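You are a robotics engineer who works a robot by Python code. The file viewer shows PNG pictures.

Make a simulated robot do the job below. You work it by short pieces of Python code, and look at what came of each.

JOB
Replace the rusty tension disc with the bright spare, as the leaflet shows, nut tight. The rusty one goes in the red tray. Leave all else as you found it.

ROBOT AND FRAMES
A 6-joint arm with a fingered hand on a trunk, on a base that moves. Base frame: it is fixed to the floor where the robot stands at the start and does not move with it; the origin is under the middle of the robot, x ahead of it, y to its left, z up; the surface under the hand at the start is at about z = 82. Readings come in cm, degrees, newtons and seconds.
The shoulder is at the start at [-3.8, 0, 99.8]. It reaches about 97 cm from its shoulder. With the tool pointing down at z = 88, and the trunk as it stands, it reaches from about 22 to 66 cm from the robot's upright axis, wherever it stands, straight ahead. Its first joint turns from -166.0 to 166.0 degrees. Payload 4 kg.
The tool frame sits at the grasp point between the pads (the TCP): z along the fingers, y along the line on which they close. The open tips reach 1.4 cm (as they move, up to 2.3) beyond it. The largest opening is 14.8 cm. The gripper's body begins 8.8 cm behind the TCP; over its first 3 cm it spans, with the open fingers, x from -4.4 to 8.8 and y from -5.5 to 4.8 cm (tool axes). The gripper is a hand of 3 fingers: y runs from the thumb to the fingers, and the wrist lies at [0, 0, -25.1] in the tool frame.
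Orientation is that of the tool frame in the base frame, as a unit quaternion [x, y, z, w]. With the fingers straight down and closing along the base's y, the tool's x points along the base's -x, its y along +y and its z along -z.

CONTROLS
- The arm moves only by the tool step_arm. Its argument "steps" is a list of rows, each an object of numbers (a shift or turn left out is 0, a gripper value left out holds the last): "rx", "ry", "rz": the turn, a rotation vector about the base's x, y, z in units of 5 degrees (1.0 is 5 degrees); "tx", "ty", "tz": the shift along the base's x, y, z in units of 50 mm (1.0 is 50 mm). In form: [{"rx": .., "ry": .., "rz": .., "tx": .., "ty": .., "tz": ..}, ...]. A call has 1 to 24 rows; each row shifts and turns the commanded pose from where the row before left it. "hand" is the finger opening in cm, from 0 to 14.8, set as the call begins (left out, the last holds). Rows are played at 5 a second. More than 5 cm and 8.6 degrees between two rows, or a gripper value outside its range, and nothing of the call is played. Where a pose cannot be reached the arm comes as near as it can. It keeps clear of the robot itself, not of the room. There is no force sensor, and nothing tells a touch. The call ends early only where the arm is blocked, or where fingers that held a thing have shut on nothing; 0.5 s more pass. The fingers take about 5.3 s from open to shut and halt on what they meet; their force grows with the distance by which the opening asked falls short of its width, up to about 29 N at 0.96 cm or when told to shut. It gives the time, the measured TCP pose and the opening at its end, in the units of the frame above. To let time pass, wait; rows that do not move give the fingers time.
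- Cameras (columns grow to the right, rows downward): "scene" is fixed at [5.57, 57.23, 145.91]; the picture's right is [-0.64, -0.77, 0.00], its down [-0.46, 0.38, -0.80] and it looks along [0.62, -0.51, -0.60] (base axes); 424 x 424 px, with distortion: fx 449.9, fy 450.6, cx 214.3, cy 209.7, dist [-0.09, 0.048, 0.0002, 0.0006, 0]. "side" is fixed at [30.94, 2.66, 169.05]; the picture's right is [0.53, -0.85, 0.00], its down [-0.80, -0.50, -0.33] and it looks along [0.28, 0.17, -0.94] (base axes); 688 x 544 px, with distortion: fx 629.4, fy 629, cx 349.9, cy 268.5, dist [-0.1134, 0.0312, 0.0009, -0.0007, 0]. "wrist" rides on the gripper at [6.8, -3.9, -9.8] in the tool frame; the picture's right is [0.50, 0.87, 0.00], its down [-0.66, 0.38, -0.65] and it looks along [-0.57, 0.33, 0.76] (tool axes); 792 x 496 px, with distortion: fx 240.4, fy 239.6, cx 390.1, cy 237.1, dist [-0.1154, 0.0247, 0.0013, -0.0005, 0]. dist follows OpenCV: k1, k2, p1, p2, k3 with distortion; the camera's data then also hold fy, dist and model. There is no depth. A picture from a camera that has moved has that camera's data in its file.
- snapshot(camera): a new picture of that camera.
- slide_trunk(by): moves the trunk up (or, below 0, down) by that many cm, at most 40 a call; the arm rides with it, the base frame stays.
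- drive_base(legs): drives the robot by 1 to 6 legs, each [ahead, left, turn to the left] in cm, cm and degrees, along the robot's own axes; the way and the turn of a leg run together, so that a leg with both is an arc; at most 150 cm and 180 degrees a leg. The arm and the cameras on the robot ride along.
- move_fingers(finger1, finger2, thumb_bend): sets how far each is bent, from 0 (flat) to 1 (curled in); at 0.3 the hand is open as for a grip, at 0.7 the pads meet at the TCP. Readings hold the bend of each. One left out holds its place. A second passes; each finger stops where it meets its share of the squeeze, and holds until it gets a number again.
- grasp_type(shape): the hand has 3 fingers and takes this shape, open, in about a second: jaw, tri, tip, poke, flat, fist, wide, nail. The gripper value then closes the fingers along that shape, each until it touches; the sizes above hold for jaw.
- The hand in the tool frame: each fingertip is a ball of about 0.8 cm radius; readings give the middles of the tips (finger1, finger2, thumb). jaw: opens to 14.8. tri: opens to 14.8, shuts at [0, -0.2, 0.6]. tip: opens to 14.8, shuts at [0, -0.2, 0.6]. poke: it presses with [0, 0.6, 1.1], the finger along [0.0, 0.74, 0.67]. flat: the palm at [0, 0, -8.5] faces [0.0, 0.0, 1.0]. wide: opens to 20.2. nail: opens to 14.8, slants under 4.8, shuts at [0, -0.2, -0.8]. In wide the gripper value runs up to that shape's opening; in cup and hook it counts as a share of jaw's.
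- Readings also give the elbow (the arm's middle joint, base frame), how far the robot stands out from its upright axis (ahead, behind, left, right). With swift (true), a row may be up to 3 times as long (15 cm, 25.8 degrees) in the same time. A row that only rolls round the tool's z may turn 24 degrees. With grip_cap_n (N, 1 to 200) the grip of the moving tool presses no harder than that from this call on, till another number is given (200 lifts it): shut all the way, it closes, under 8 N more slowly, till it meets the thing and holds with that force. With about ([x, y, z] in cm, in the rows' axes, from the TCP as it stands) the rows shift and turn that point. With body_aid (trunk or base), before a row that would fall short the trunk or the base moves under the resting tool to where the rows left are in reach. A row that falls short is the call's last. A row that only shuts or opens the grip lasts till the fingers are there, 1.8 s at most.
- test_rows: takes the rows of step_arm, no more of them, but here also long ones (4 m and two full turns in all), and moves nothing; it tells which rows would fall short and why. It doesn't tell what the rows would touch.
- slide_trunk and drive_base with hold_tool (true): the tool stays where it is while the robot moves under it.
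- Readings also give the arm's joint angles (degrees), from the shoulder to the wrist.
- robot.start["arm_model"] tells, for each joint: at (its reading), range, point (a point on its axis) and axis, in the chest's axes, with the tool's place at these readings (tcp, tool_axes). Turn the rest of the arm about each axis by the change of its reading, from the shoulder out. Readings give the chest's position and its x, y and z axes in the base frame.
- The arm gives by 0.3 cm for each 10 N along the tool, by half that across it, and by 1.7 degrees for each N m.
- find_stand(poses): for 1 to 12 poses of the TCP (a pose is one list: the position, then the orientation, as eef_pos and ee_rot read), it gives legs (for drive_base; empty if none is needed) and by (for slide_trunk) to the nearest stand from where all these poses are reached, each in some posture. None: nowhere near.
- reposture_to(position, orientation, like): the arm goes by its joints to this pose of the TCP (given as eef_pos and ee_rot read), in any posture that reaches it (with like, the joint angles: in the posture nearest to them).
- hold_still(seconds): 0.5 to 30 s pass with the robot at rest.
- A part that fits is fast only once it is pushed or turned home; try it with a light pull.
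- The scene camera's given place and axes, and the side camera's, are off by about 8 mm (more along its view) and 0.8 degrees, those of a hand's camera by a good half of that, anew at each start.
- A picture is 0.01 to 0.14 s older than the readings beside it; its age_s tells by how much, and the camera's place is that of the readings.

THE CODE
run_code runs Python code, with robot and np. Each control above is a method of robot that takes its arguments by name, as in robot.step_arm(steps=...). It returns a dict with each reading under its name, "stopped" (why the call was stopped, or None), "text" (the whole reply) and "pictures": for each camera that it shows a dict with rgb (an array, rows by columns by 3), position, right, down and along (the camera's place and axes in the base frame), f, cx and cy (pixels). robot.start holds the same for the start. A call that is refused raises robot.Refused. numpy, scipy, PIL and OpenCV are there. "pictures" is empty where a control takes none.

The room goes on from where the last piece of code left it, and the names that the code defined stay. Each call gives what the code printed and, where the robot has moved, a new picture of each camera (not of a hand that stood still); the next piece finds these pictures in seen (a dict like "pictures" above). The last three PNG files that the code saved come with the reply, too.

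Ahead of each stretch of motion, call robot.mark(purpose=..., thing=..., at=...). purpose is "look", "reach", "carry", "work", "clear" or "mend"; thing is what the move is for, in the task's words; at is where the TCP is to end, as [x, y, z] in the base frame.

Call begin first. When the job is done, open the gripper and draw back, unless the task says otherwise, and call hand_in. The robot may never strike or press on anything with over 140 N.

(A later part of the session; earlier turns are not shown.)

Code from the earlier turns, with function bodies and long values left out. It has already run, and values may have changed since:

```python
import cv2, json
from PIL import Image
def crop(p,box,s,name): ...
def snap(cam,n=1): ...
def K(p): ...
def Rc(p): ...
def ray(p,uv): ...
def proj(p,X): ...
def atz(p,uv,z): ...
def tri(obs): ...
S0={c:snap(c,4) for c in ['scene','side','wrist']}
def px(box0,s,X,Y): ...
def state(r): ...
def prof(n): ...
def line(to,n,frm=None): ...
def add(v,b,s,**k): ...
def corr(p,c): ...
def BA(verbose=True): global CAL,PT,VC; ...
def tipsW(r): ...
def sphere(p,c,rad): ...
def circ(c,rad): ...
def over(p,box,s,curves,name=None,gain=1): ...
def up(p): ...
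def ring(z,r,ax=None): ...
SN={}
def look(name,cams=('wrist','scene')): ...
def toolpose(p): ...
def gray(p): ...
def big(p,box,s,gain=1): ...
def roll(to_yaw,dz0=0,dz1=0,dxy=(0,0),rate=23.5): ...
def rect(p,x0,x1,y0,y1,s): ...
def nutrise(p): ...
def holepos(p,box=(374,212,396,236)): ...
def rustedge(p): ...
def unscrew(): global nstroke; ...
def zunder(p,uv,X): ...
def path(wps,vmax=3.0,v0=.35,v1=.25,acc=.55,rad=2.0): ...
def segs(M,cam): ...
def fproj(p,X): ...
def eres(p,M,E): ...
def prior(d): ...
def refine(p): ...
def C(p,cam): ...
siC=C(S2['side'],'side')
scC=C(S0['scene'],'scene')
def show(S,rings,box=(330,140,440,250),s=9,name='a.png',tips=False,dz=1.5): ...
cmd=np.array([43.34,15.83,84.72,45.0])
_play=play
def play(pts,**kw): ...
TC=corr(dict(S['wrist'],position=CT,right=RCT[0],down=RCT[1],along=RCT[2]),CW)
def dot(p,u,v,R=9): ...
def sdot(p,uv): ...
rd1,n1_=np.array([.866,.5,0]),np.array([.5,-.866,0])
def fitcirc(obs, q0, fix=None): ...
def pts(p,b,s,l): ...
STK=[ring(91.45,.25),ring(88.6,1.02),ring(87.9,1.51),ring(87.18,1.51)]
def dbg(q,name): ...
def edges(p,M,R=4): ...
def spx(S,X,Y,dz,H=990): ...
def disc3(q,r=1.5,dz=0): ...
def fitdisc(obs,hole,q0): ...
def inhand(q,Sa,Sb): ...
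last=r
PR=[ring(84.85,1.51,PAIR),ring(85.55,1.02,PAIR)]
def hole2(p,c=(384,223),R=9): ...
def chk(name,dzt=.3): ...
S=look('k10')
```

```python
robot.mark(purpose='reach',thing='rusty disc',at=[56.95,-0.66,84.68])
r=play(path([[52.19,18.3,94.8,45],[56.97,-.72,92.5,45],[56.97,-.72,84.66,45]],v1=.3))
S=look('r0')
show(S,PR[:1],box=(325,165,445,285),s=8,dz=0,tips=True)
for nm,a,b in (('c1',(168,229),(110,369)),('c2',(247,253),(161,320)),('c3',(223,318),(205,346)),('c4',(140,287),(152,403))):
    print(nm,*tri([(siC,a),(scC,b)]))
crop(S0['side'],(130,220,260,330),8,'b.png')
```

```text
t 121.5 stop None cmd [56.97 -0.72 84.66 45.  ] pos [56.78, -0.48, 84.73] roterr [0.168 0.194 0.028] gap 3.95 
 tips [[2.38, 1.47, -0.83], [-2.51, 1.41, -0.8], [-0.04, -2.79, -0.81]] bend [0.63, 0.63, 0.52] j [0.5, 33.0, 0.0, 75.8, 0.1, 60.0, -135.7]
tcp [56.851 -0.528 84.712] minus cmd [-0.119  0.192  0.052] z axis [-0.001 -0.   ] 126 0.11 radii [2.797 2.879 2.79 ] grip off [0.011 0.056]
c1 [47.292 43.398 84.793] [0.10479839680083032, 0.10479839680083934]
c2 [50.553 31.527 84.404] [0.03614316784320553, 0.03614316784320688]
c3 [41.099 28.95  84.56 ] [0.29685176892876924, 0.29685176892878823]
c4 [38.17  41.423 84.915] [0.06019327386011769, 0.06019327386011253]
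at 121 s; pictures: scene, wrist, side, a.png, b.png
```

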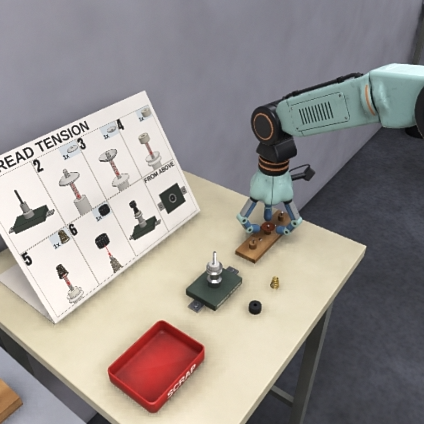

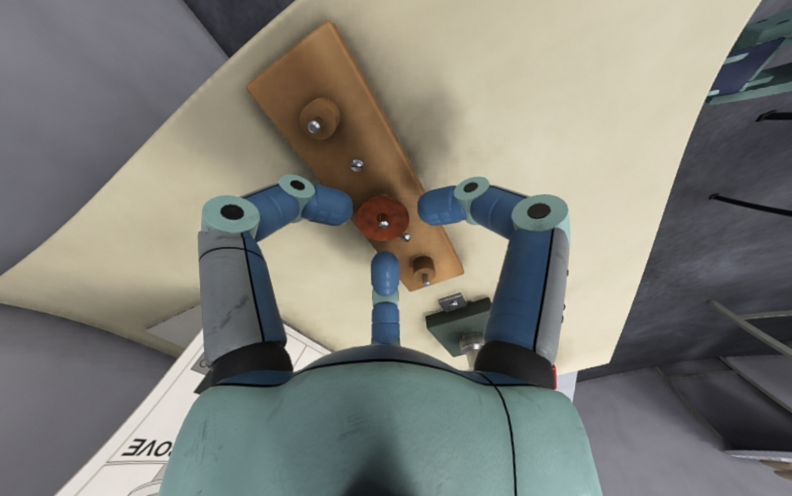

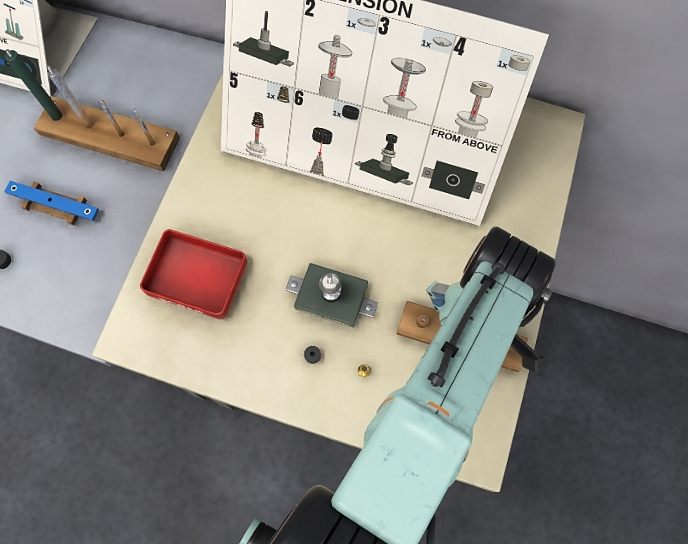

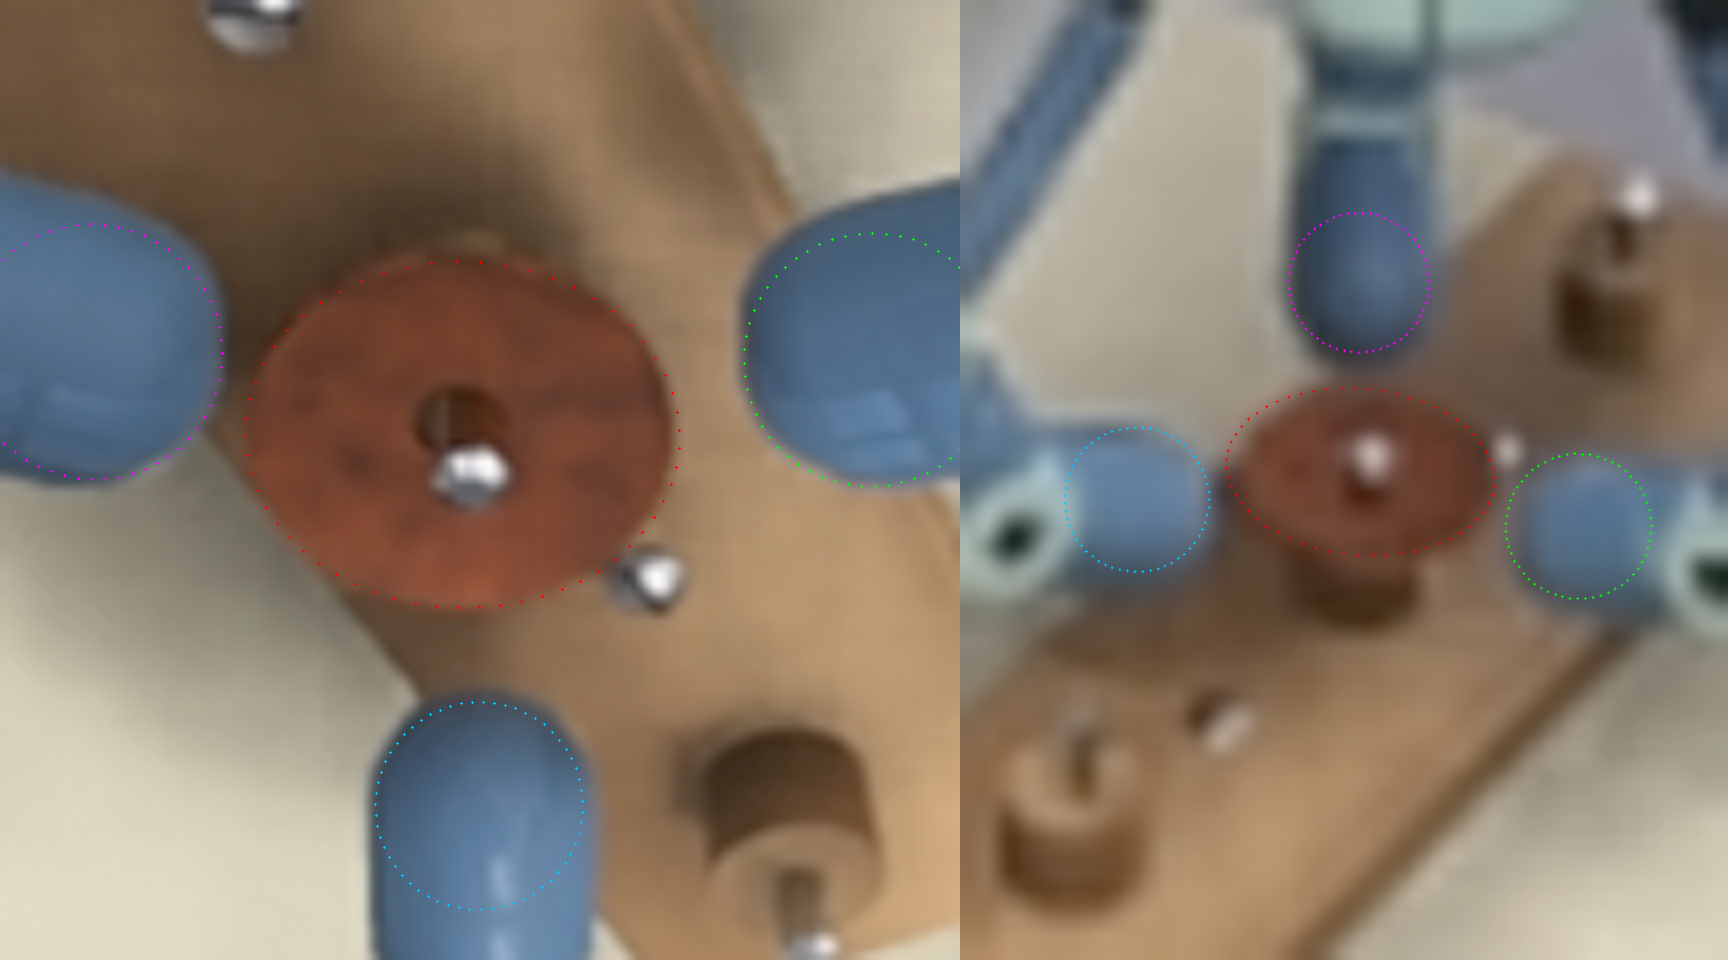

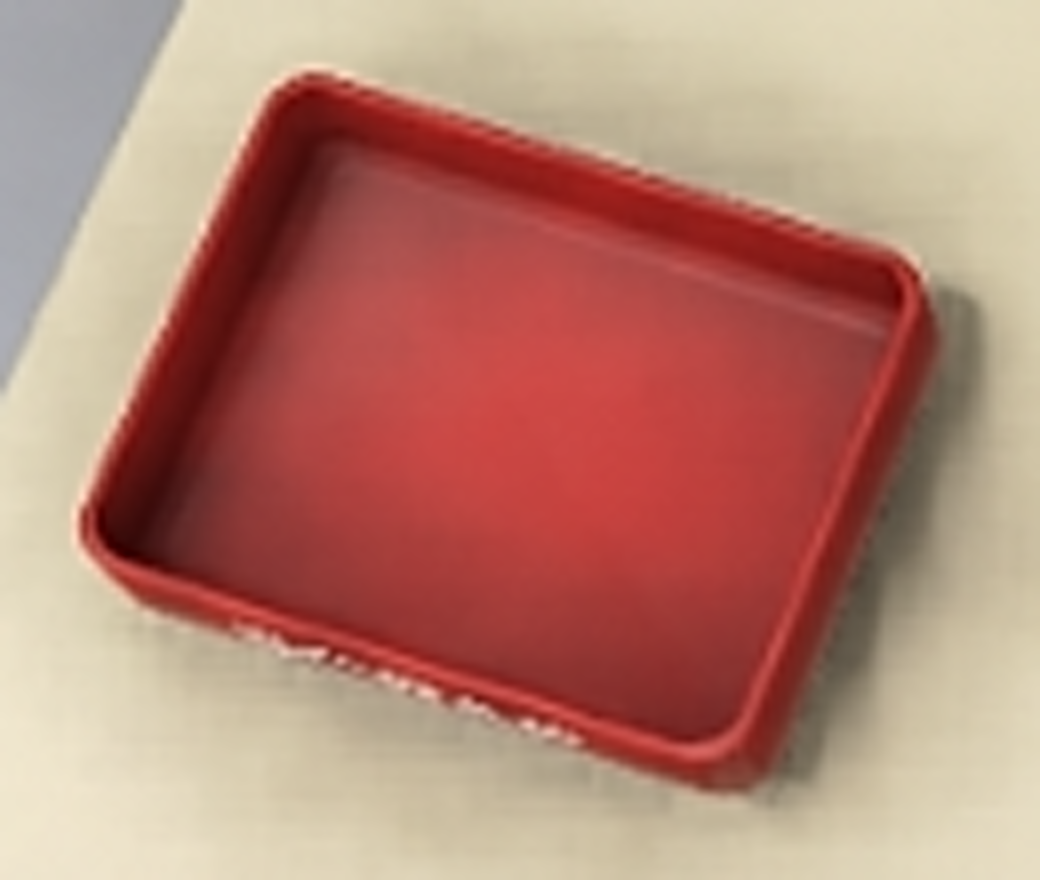

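```python
r=play([[57.02,-.79,84.66,45]]*2,hand=0,grip_cap_n=5)
S=look('r1')
show(S,PR[:1],box=(330,165,440,275),dz=0,name='b.png')
```

```text
t 122.9 stop None cmd [57.02 -0.79 84.66 45.  ] pos [56.87, -0.61, 84.75] roterr [0.168 0.194 0.028] gap 2.33 
 tips [[1.65, 0.86, -0.72], [-1.65, 0.93, -0.77], [-0.05, -1.98, -0.76]] bend [0.7, 0.69, 0.57] j [0.7, 33.1, 0.0, 75.8, 0.2, 60.0, -135.8]
tcp [56.888 -0.618 84.7  ] minus cmd [-0.132  0.172  0.04 ] z axis [-0.001 -0.   ] 122 0.11 radii [1.861 1.894 1.981] grip off [ 0.062 -0.035]
at 123 s; pictures: scene, wrist, side, b.png
```

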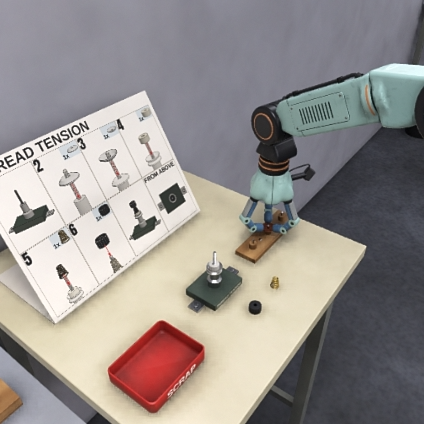

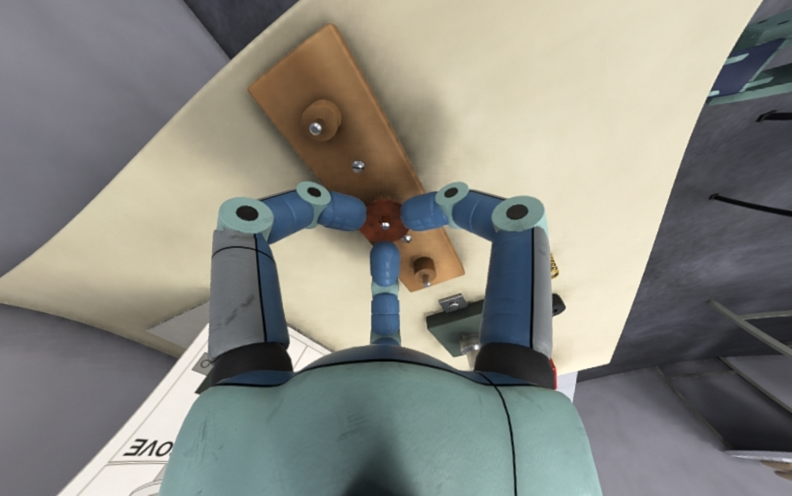

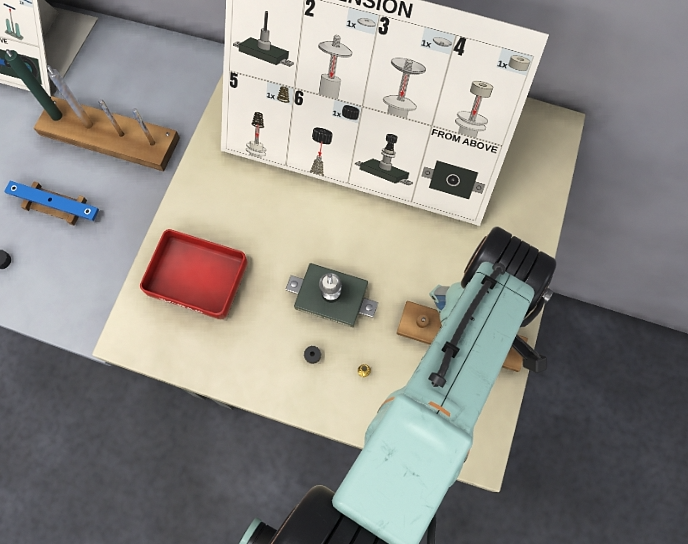

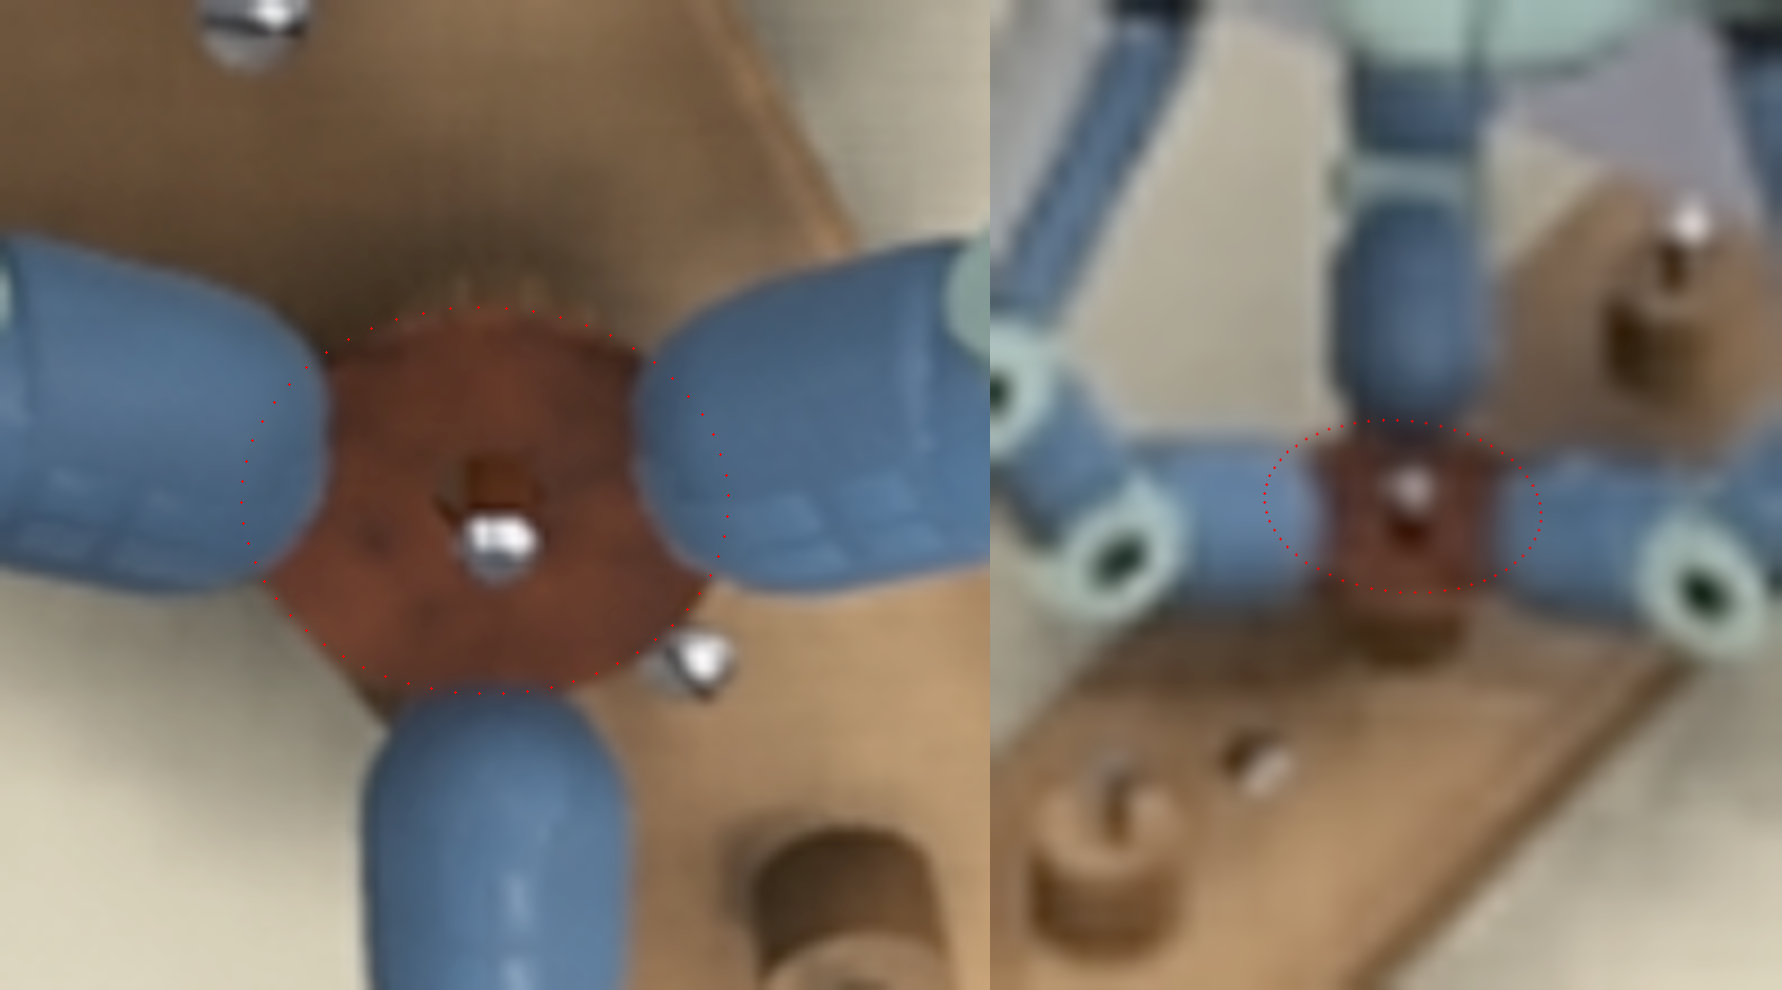

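```python
robot.mark(purpose='carry',thing='rusty disc',at=[45.0,36.5,83.6])
r=_play([[57.02,-.79,z_,45] for z_ in (84.82,85.05,85.3)])
S=look('r2')
show(S,PR[:1],box=(330,165,440,275),dz=0,name='b.png')
for uv,w in (((533,211),.95),):
    o,dd=ray(TC,dot(SN['k0']['wrist'],*uv,R=16)); X_=o+dd*(w-o@n1_)/(dd@n1_); print('middle joint',X_@rd1,X_[2])
si0=C(S0['side'],'side')
a=np.array([np.cos(.246),np.sin(.246),0]); b=np.array([-a[1],a[0],0])
for nm,l in dict(far=[(420,118),(800,235)],near=[(200,585),(600,715)],left=[(240,160),(125,440)],right=[(880,355),(770,630)]).items():
    print(nm,[np.round([atz(si0,px((130,220),8,*p_),84.7)@v for v in (a,b)],2) for p_ in l])
```

```text
t 123.8 stop None cmd [57.02 -0.79 85.3  45.  ] pos [56.96, -0.75, 85.47] roterr [0.062 0.15  0.028] gap 2.33 
 tips [[1.65, 0.86, -0.72], [-1.69, 1.04, -0.83], [-0.05, -1.98, -0.76]] bend [0.7, 0.69, 0.57] j [0.7, 32.7, 0.0, 75.2, 0.2, 60.9, -135.9]
tcp [56.949 -0.693 85.299] minus cmd [-0.071  0.097 -0.001] z axis [-0.001 -0.   ] 126 0.09 radii [1.861 1.984 1.981] grip off [0.078 0.023]
middle joint 6.096415135995937 -4.5368373324059545
far [array([56.43, 28.34]), array([56.46, 20.83])]
near [array([46.97, 28.59]), array([47.  , 20.88])]
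left [array([54.65, 31.19]), array([49.04, 31.  ])]
right [array([54.76, 18.61]), array([49.38, 18.6 ])]
at 124 s; pictures: scene, wrist, side, b.png
```

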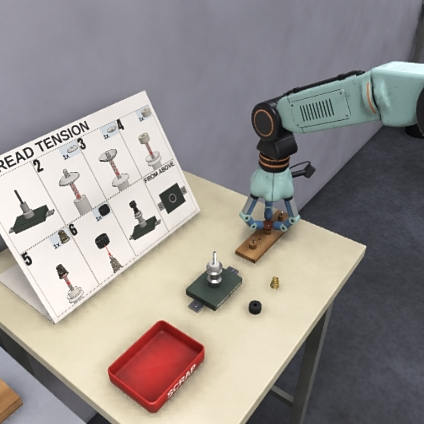

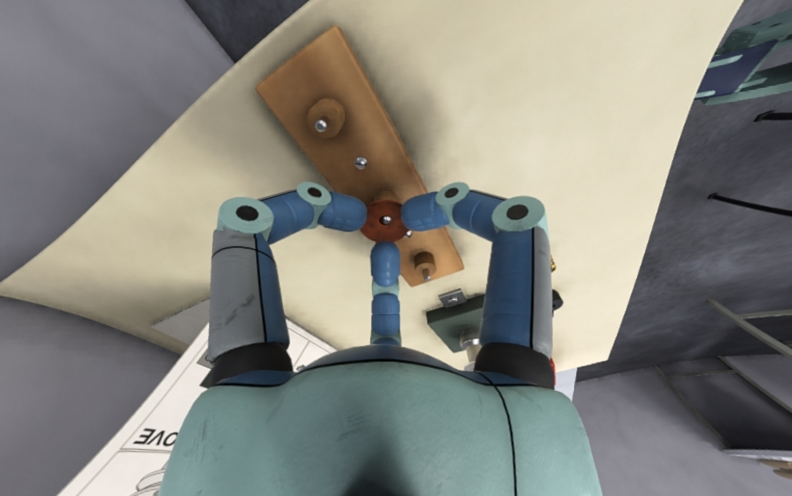

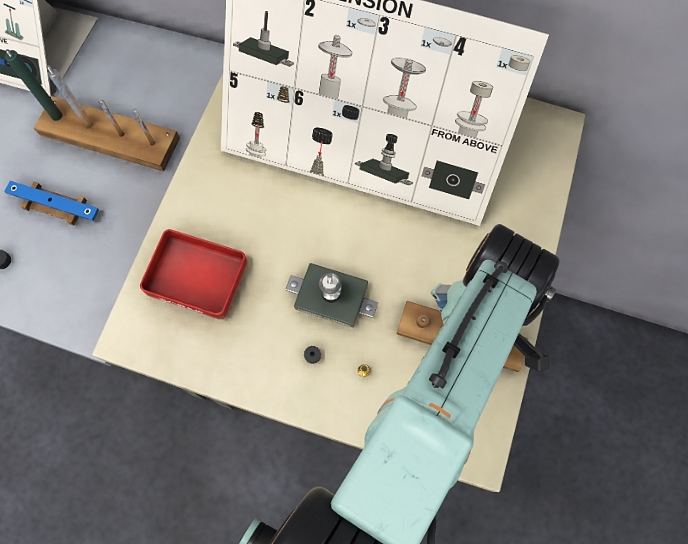

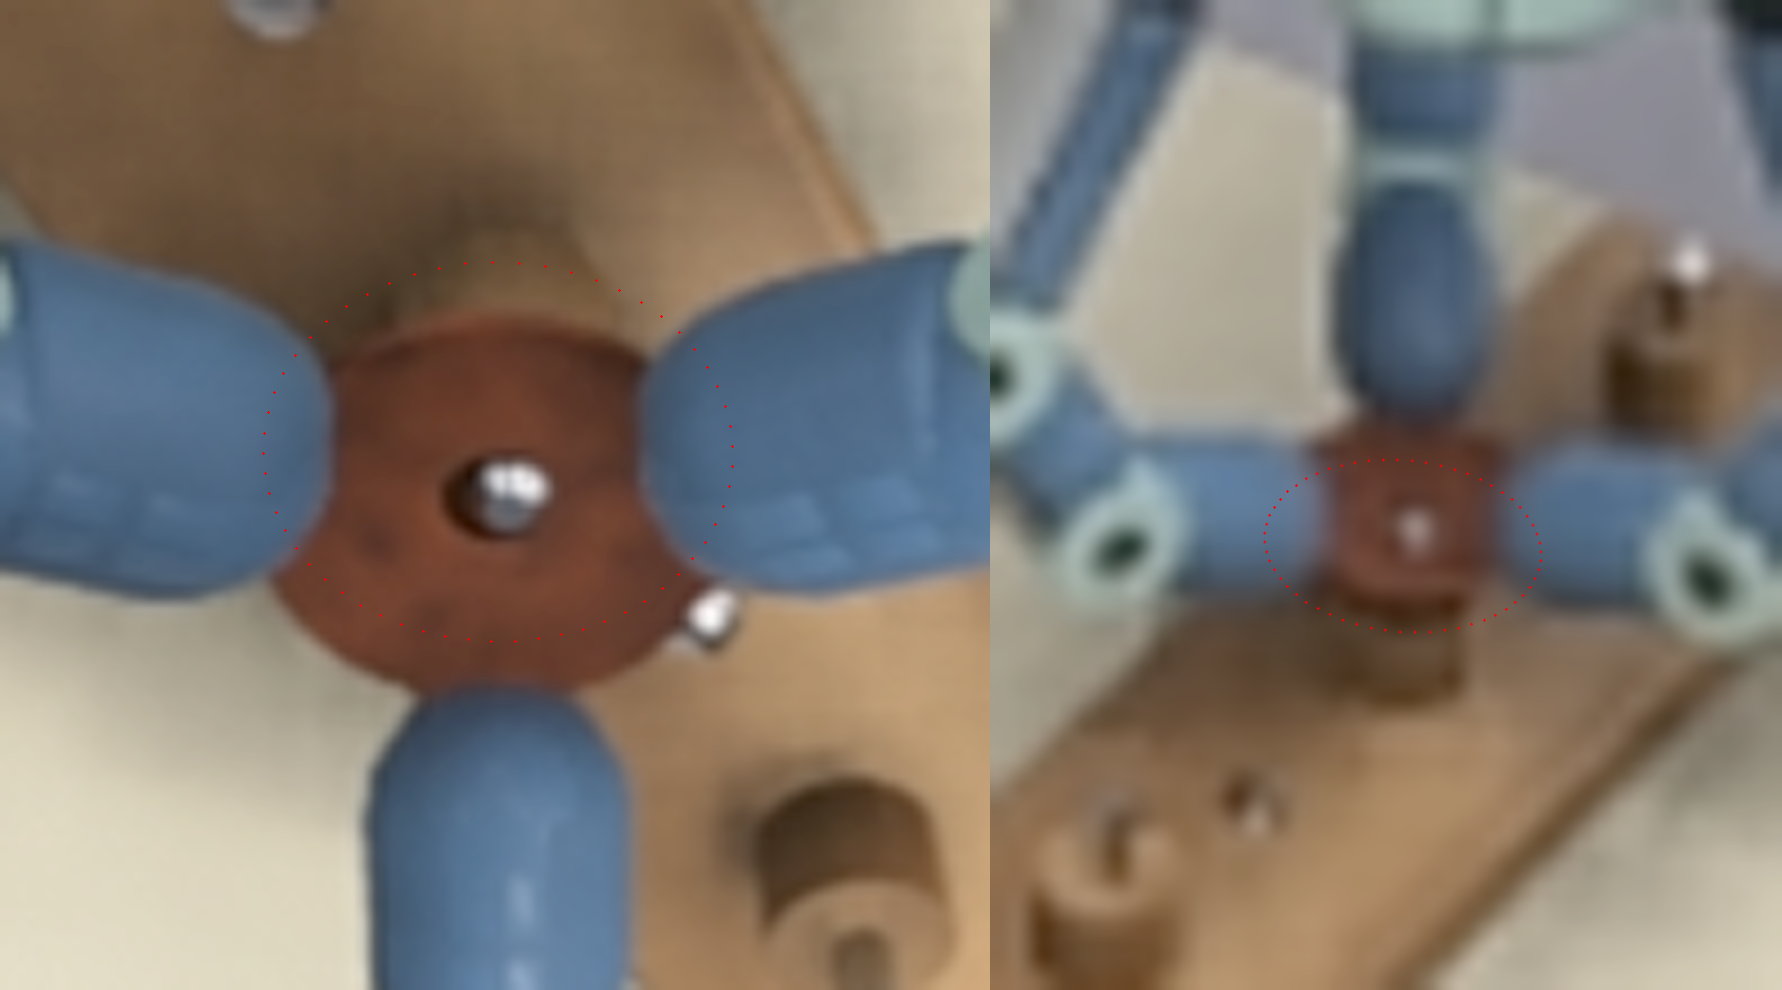

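```python
pp=path([[57.02,-.79,88.5,45],[53.5,10,95,45],[48.5,26,95,45],[45.1,36.95,91,45],[45.1,36.95,86.0,45]],v1=.5,rad=2.5,vmax=3.2)
print(len(pp),pp[:,2])
r=play(pp)
S=look('r3')
def trayline(z): 
    c=[(47.0,18.6),(56.45,18.6),(56.45,31.1),(47.0,31.1),(47.0,18.6)]
    return np.vstack([np.linspace(a*c[i][0]+b*c[i][1],a*c[i+1][0]+b*c[i+1][1],40) for i in range(4)])+[0,0,z]
over(S['wr'],(230,40,550,330),4,[trayline(84.7),trayline(82.2)],'a.png')
over(S['sc'],(95,300,220,420),8,[trayline(84.7),trayline(82.2)],'b.png'); print(S['wr']['tcp'])
```

```text
21 [85.966 87.156 88.62  89.992 91.382 92.934 94.357 94.945 95.    95.
 95.    94.987 94.503 93.582 92.642 91.823 90.645 89.031 87.653 86.643
 86.   ]
t 128.5 stop None cmd [45.1  36.95 86.   45.  ] pos [45.07, 36.97, 85.93] roterr [0.168 0.194 0.028] gap 2.39 
 tips [[1.65, 0.86, -0.72], [-1.72, 0.88, -0.85], [-0.05, -1.98, -0.76]] bend [0.7, 0.69, 0.57] j [-39.0, 35.6, 0.0, 73.2, -7.9, 62.7, -93.0]
[44.861 37.036 85.987]
at 128 s; pictures: scene, wrist, side, a.png, b.png
```

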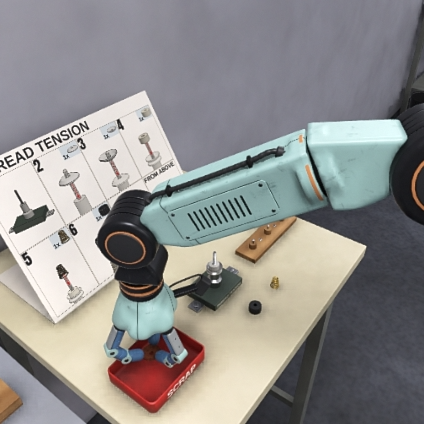

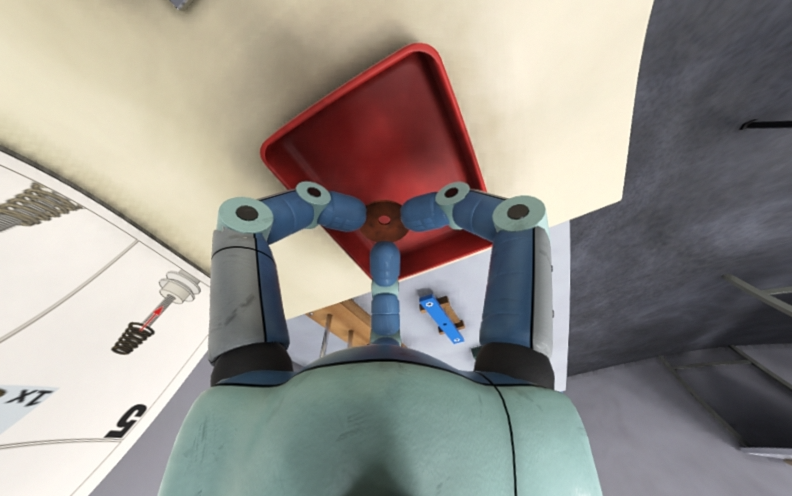

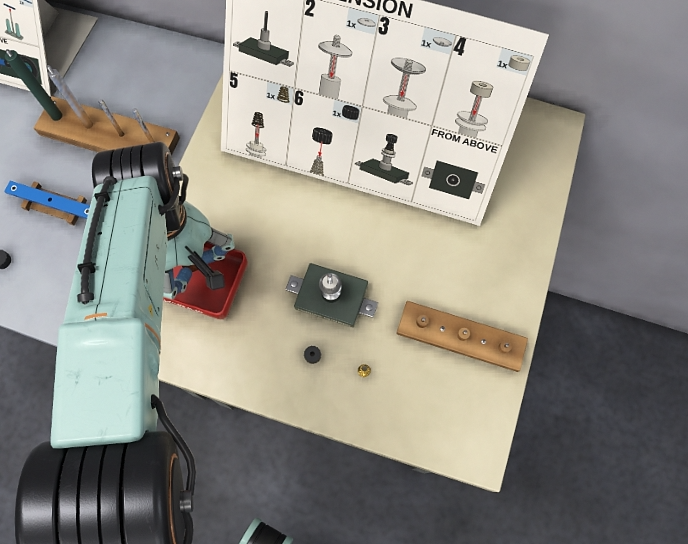

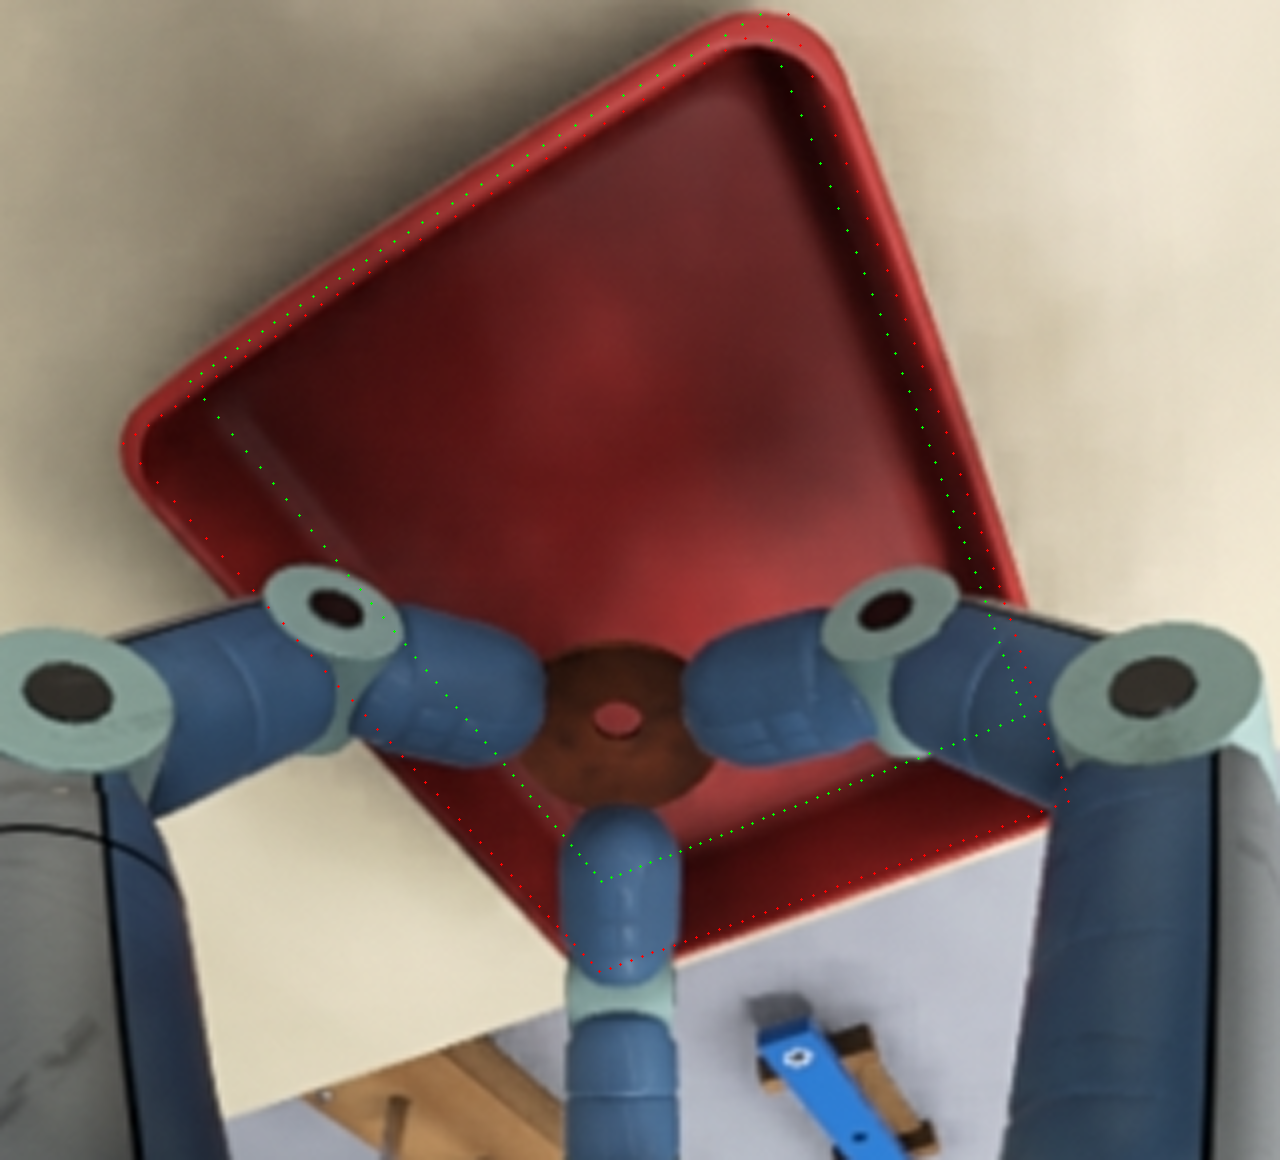

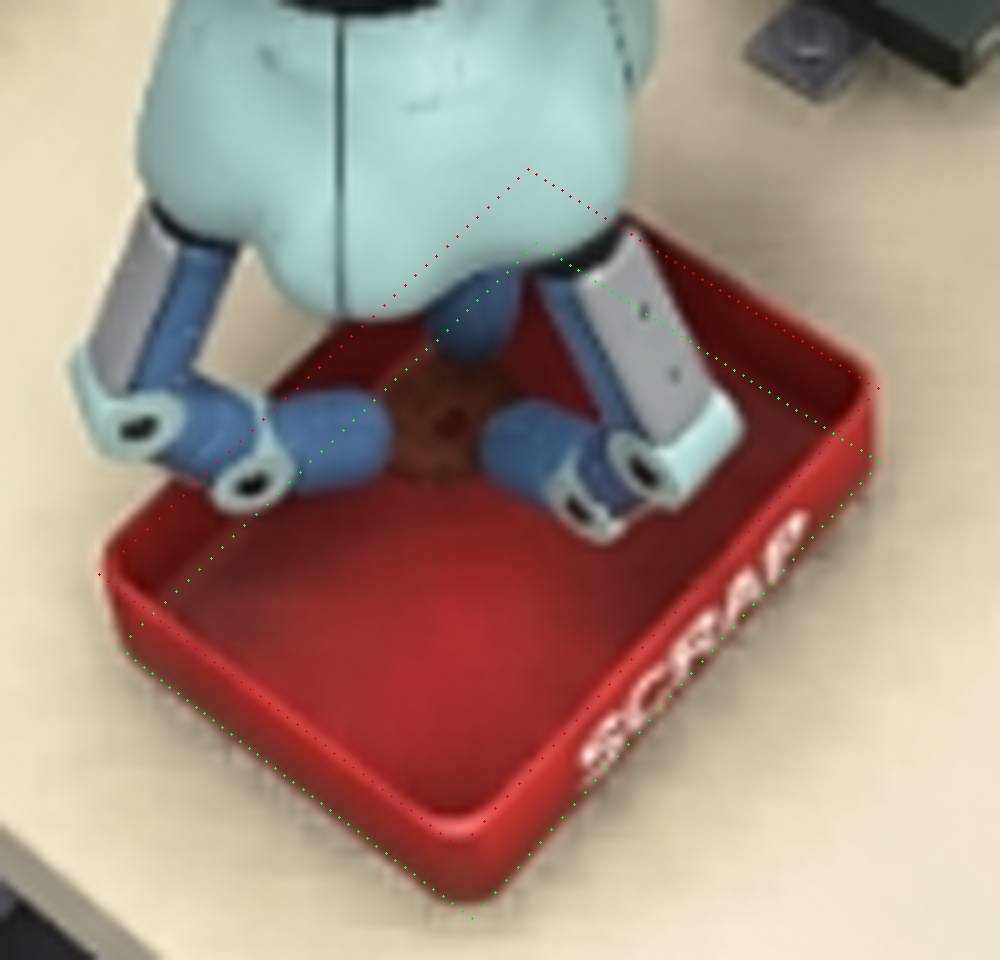

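```python
r=play([[45.2,36.95,z_,45] for z_ in (85.5,84.8,84.1,83.6,83.3)])
robot.mark(purpose='clear',thing='rusty disc',at=[45.2,36.95,83.3])
r=play([cmd.copy()]*2,hand=3.1)
S=look('r4')
Image.fromarray(np.hstack([over(S['wr'],(280,110,500,330),4,[],gain=1.4),over(S['sc'],(100,310,210,420),8,[],gain=1.4)])).save('a.png'); print(S['wr']['tcp'])
SP=atz(SN['sp2']['wr'],px((330,160),9,487,603),84.0); print('spring',SP, atz(C(seen['side'],'side'),(364,370),83.2))
ob=[(SN[k]['wr'],holepos(SN[k]['wrist'],(u-6,v-6,u+7,v+7))) for k,u,v in (('s1',495,109),('sp2',435,289),('k10',507,113),('d2',550,274),('w_2',487,103))]+[(SN['s0']['wr'],px((335,140),10,484,673)),(SN['k4']['sc'],sdot(SN['k4']['scene'],(255,304)))]
print('nut',tri(ob))
```

```text
t 129.8 stop None cmd [45.2  36.95 83.3  45.  ] pos [45.24, 37.15, 83.44] roterr [0.124 0.299 0.028] gap 2.34 
 tips [[1.65, 0.86, -0.72], [-1.72, 0.94, -0.79], [-0.05, -1.98, -0.76]] bend [0.7, 0.69, 0.57] j [-38.6, 37.6, 0.0, 73.8, -8.0, 60.1, -93.0]
t 131.0 stop None cmd [45.2  36.95 83.3  45.  ] pos [45.22, 37.17, 83.46] roterr [0.168 0.194 0.028] gap 3.04 
 tips [[1.94, 1.18, -0.78], [-1.93, 1.17, -0.77], [0.07, -2.42, -0.79]] bend [0.66, 0.67, 0.55] j [-38.6, 37.6, 0.0, 73.9, -8.0, 60.0, -93.0]
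[45.17  36.955 83.541]
spring [45.501  8.578 84.   ] [45.35   8.449 83.2  ]
nut (array([43.464, 15.718, 83.37 ]), [0.061444201435277554, 0.07459459232508224, 0.10648110223744493, 0.031952590547398275, 0.04820919116245682, 0.05654315858620299, 0.11428698749475523])
at 131 s; pictures: scene, wrist, side, a.png
```

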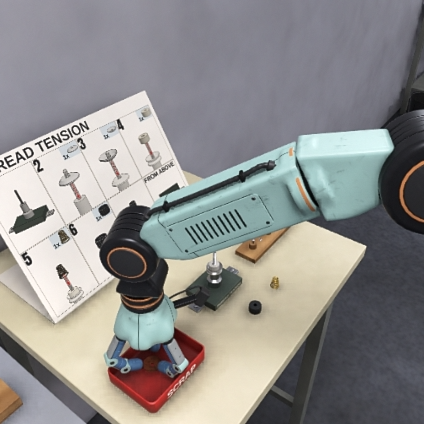

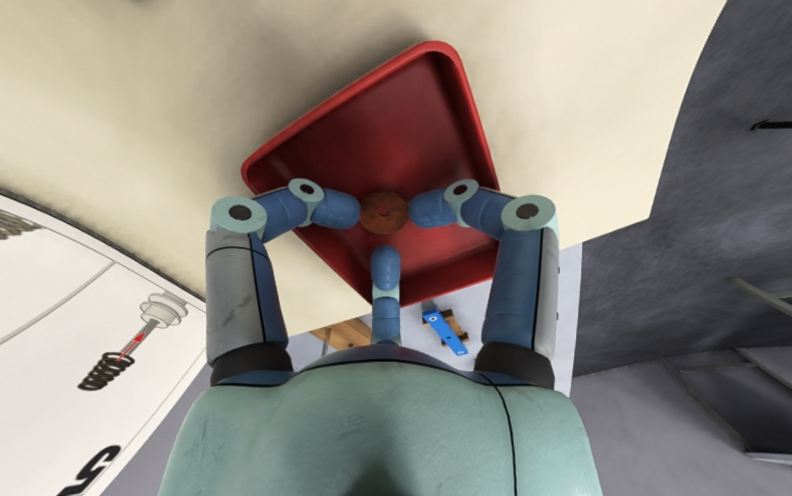

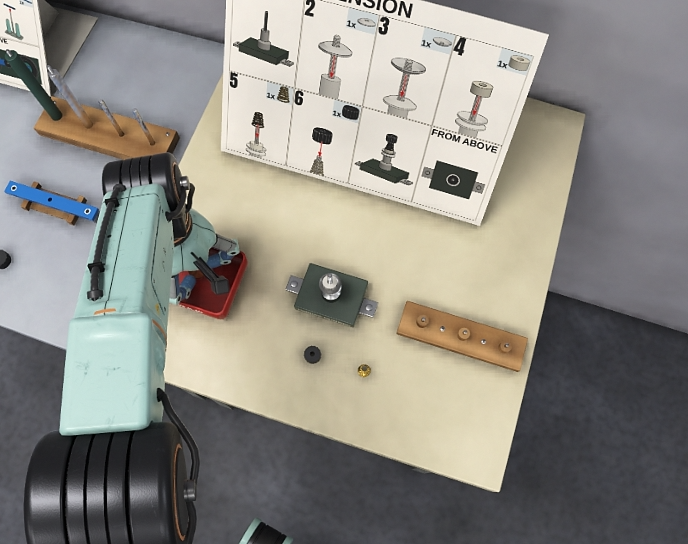

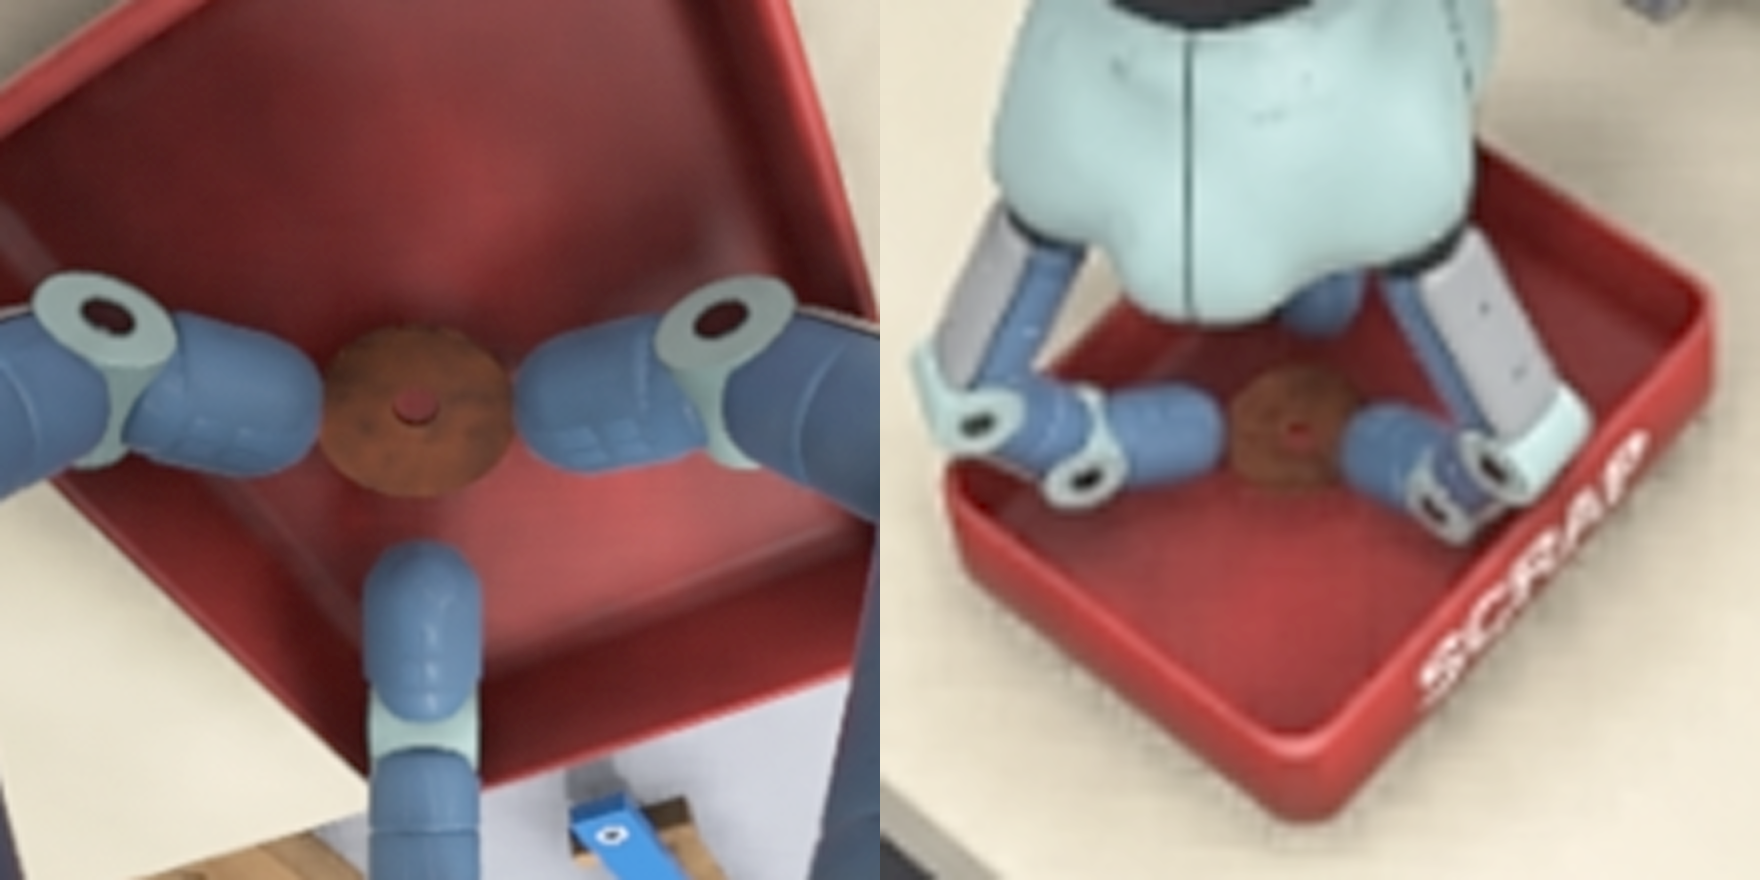

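```python
ps={c:snap(c,3) for c in ['scene','side','wrist']}
Image.fromarray(cv2.resize(np.clip(ps['side']['rgb'],0,255).astype(np.uint8),None,fx=2,fy=2,interpolation=cv2.INTER_CUBIC)).save('a.png')
Image.fromarray(cv2.resize(np.clip(ps['scene']['rgb'],0,255).astype(np.uint8),None,fx=2.5,fy=2.5,interpolation=cv2.INTER_CUBIC)).save('b.png')
Image.fromarray(cv2.resize(np.clip(ps['wrist']['rgb'],0,255).astype(np.uint8),None,fx=2,fy=2,interpolation=cv2.INTER_CUBIC)).save('c.png')
print(last['text'])
```

```text
clock: 131.0
eef_pos: [45.22, 37.17, 83.46]
ee_rot: [-0.383, 0.924, 0.002, -0.001]
finger_gap: 3.04
shape: nail
bend: [0.66, 0.67, 0.55]
fingertips: [[1.94, 1.18, -0.78], [-1.93, 1.17, -0.77], [0.07, -2.42, -0.79]]
joint angles: [-38.6, 37.6, 0.0, 73.9, -8.0, 60.0, -93.0]
elbow: [21.31, 16.22, 122.61]
joints allow a turn about the tool's z of: [260.0, -80.0]
trunk travel left (down, up): [-14.7, 17.0]
robot x, y, heading: [0.08, 0.19, -0.2]
stands out: [51.2, 31.6, 44.5, 26.0]
chest position: [-6.62, -0.11, 100.32]
chest axes: [[0.9804, 0.0, -0.1971], [0.0, 1.0, 0.0], [0.1971, 0.0, 0.9804]]
at 131 s; pictures: a.png, b.png, c.png
```

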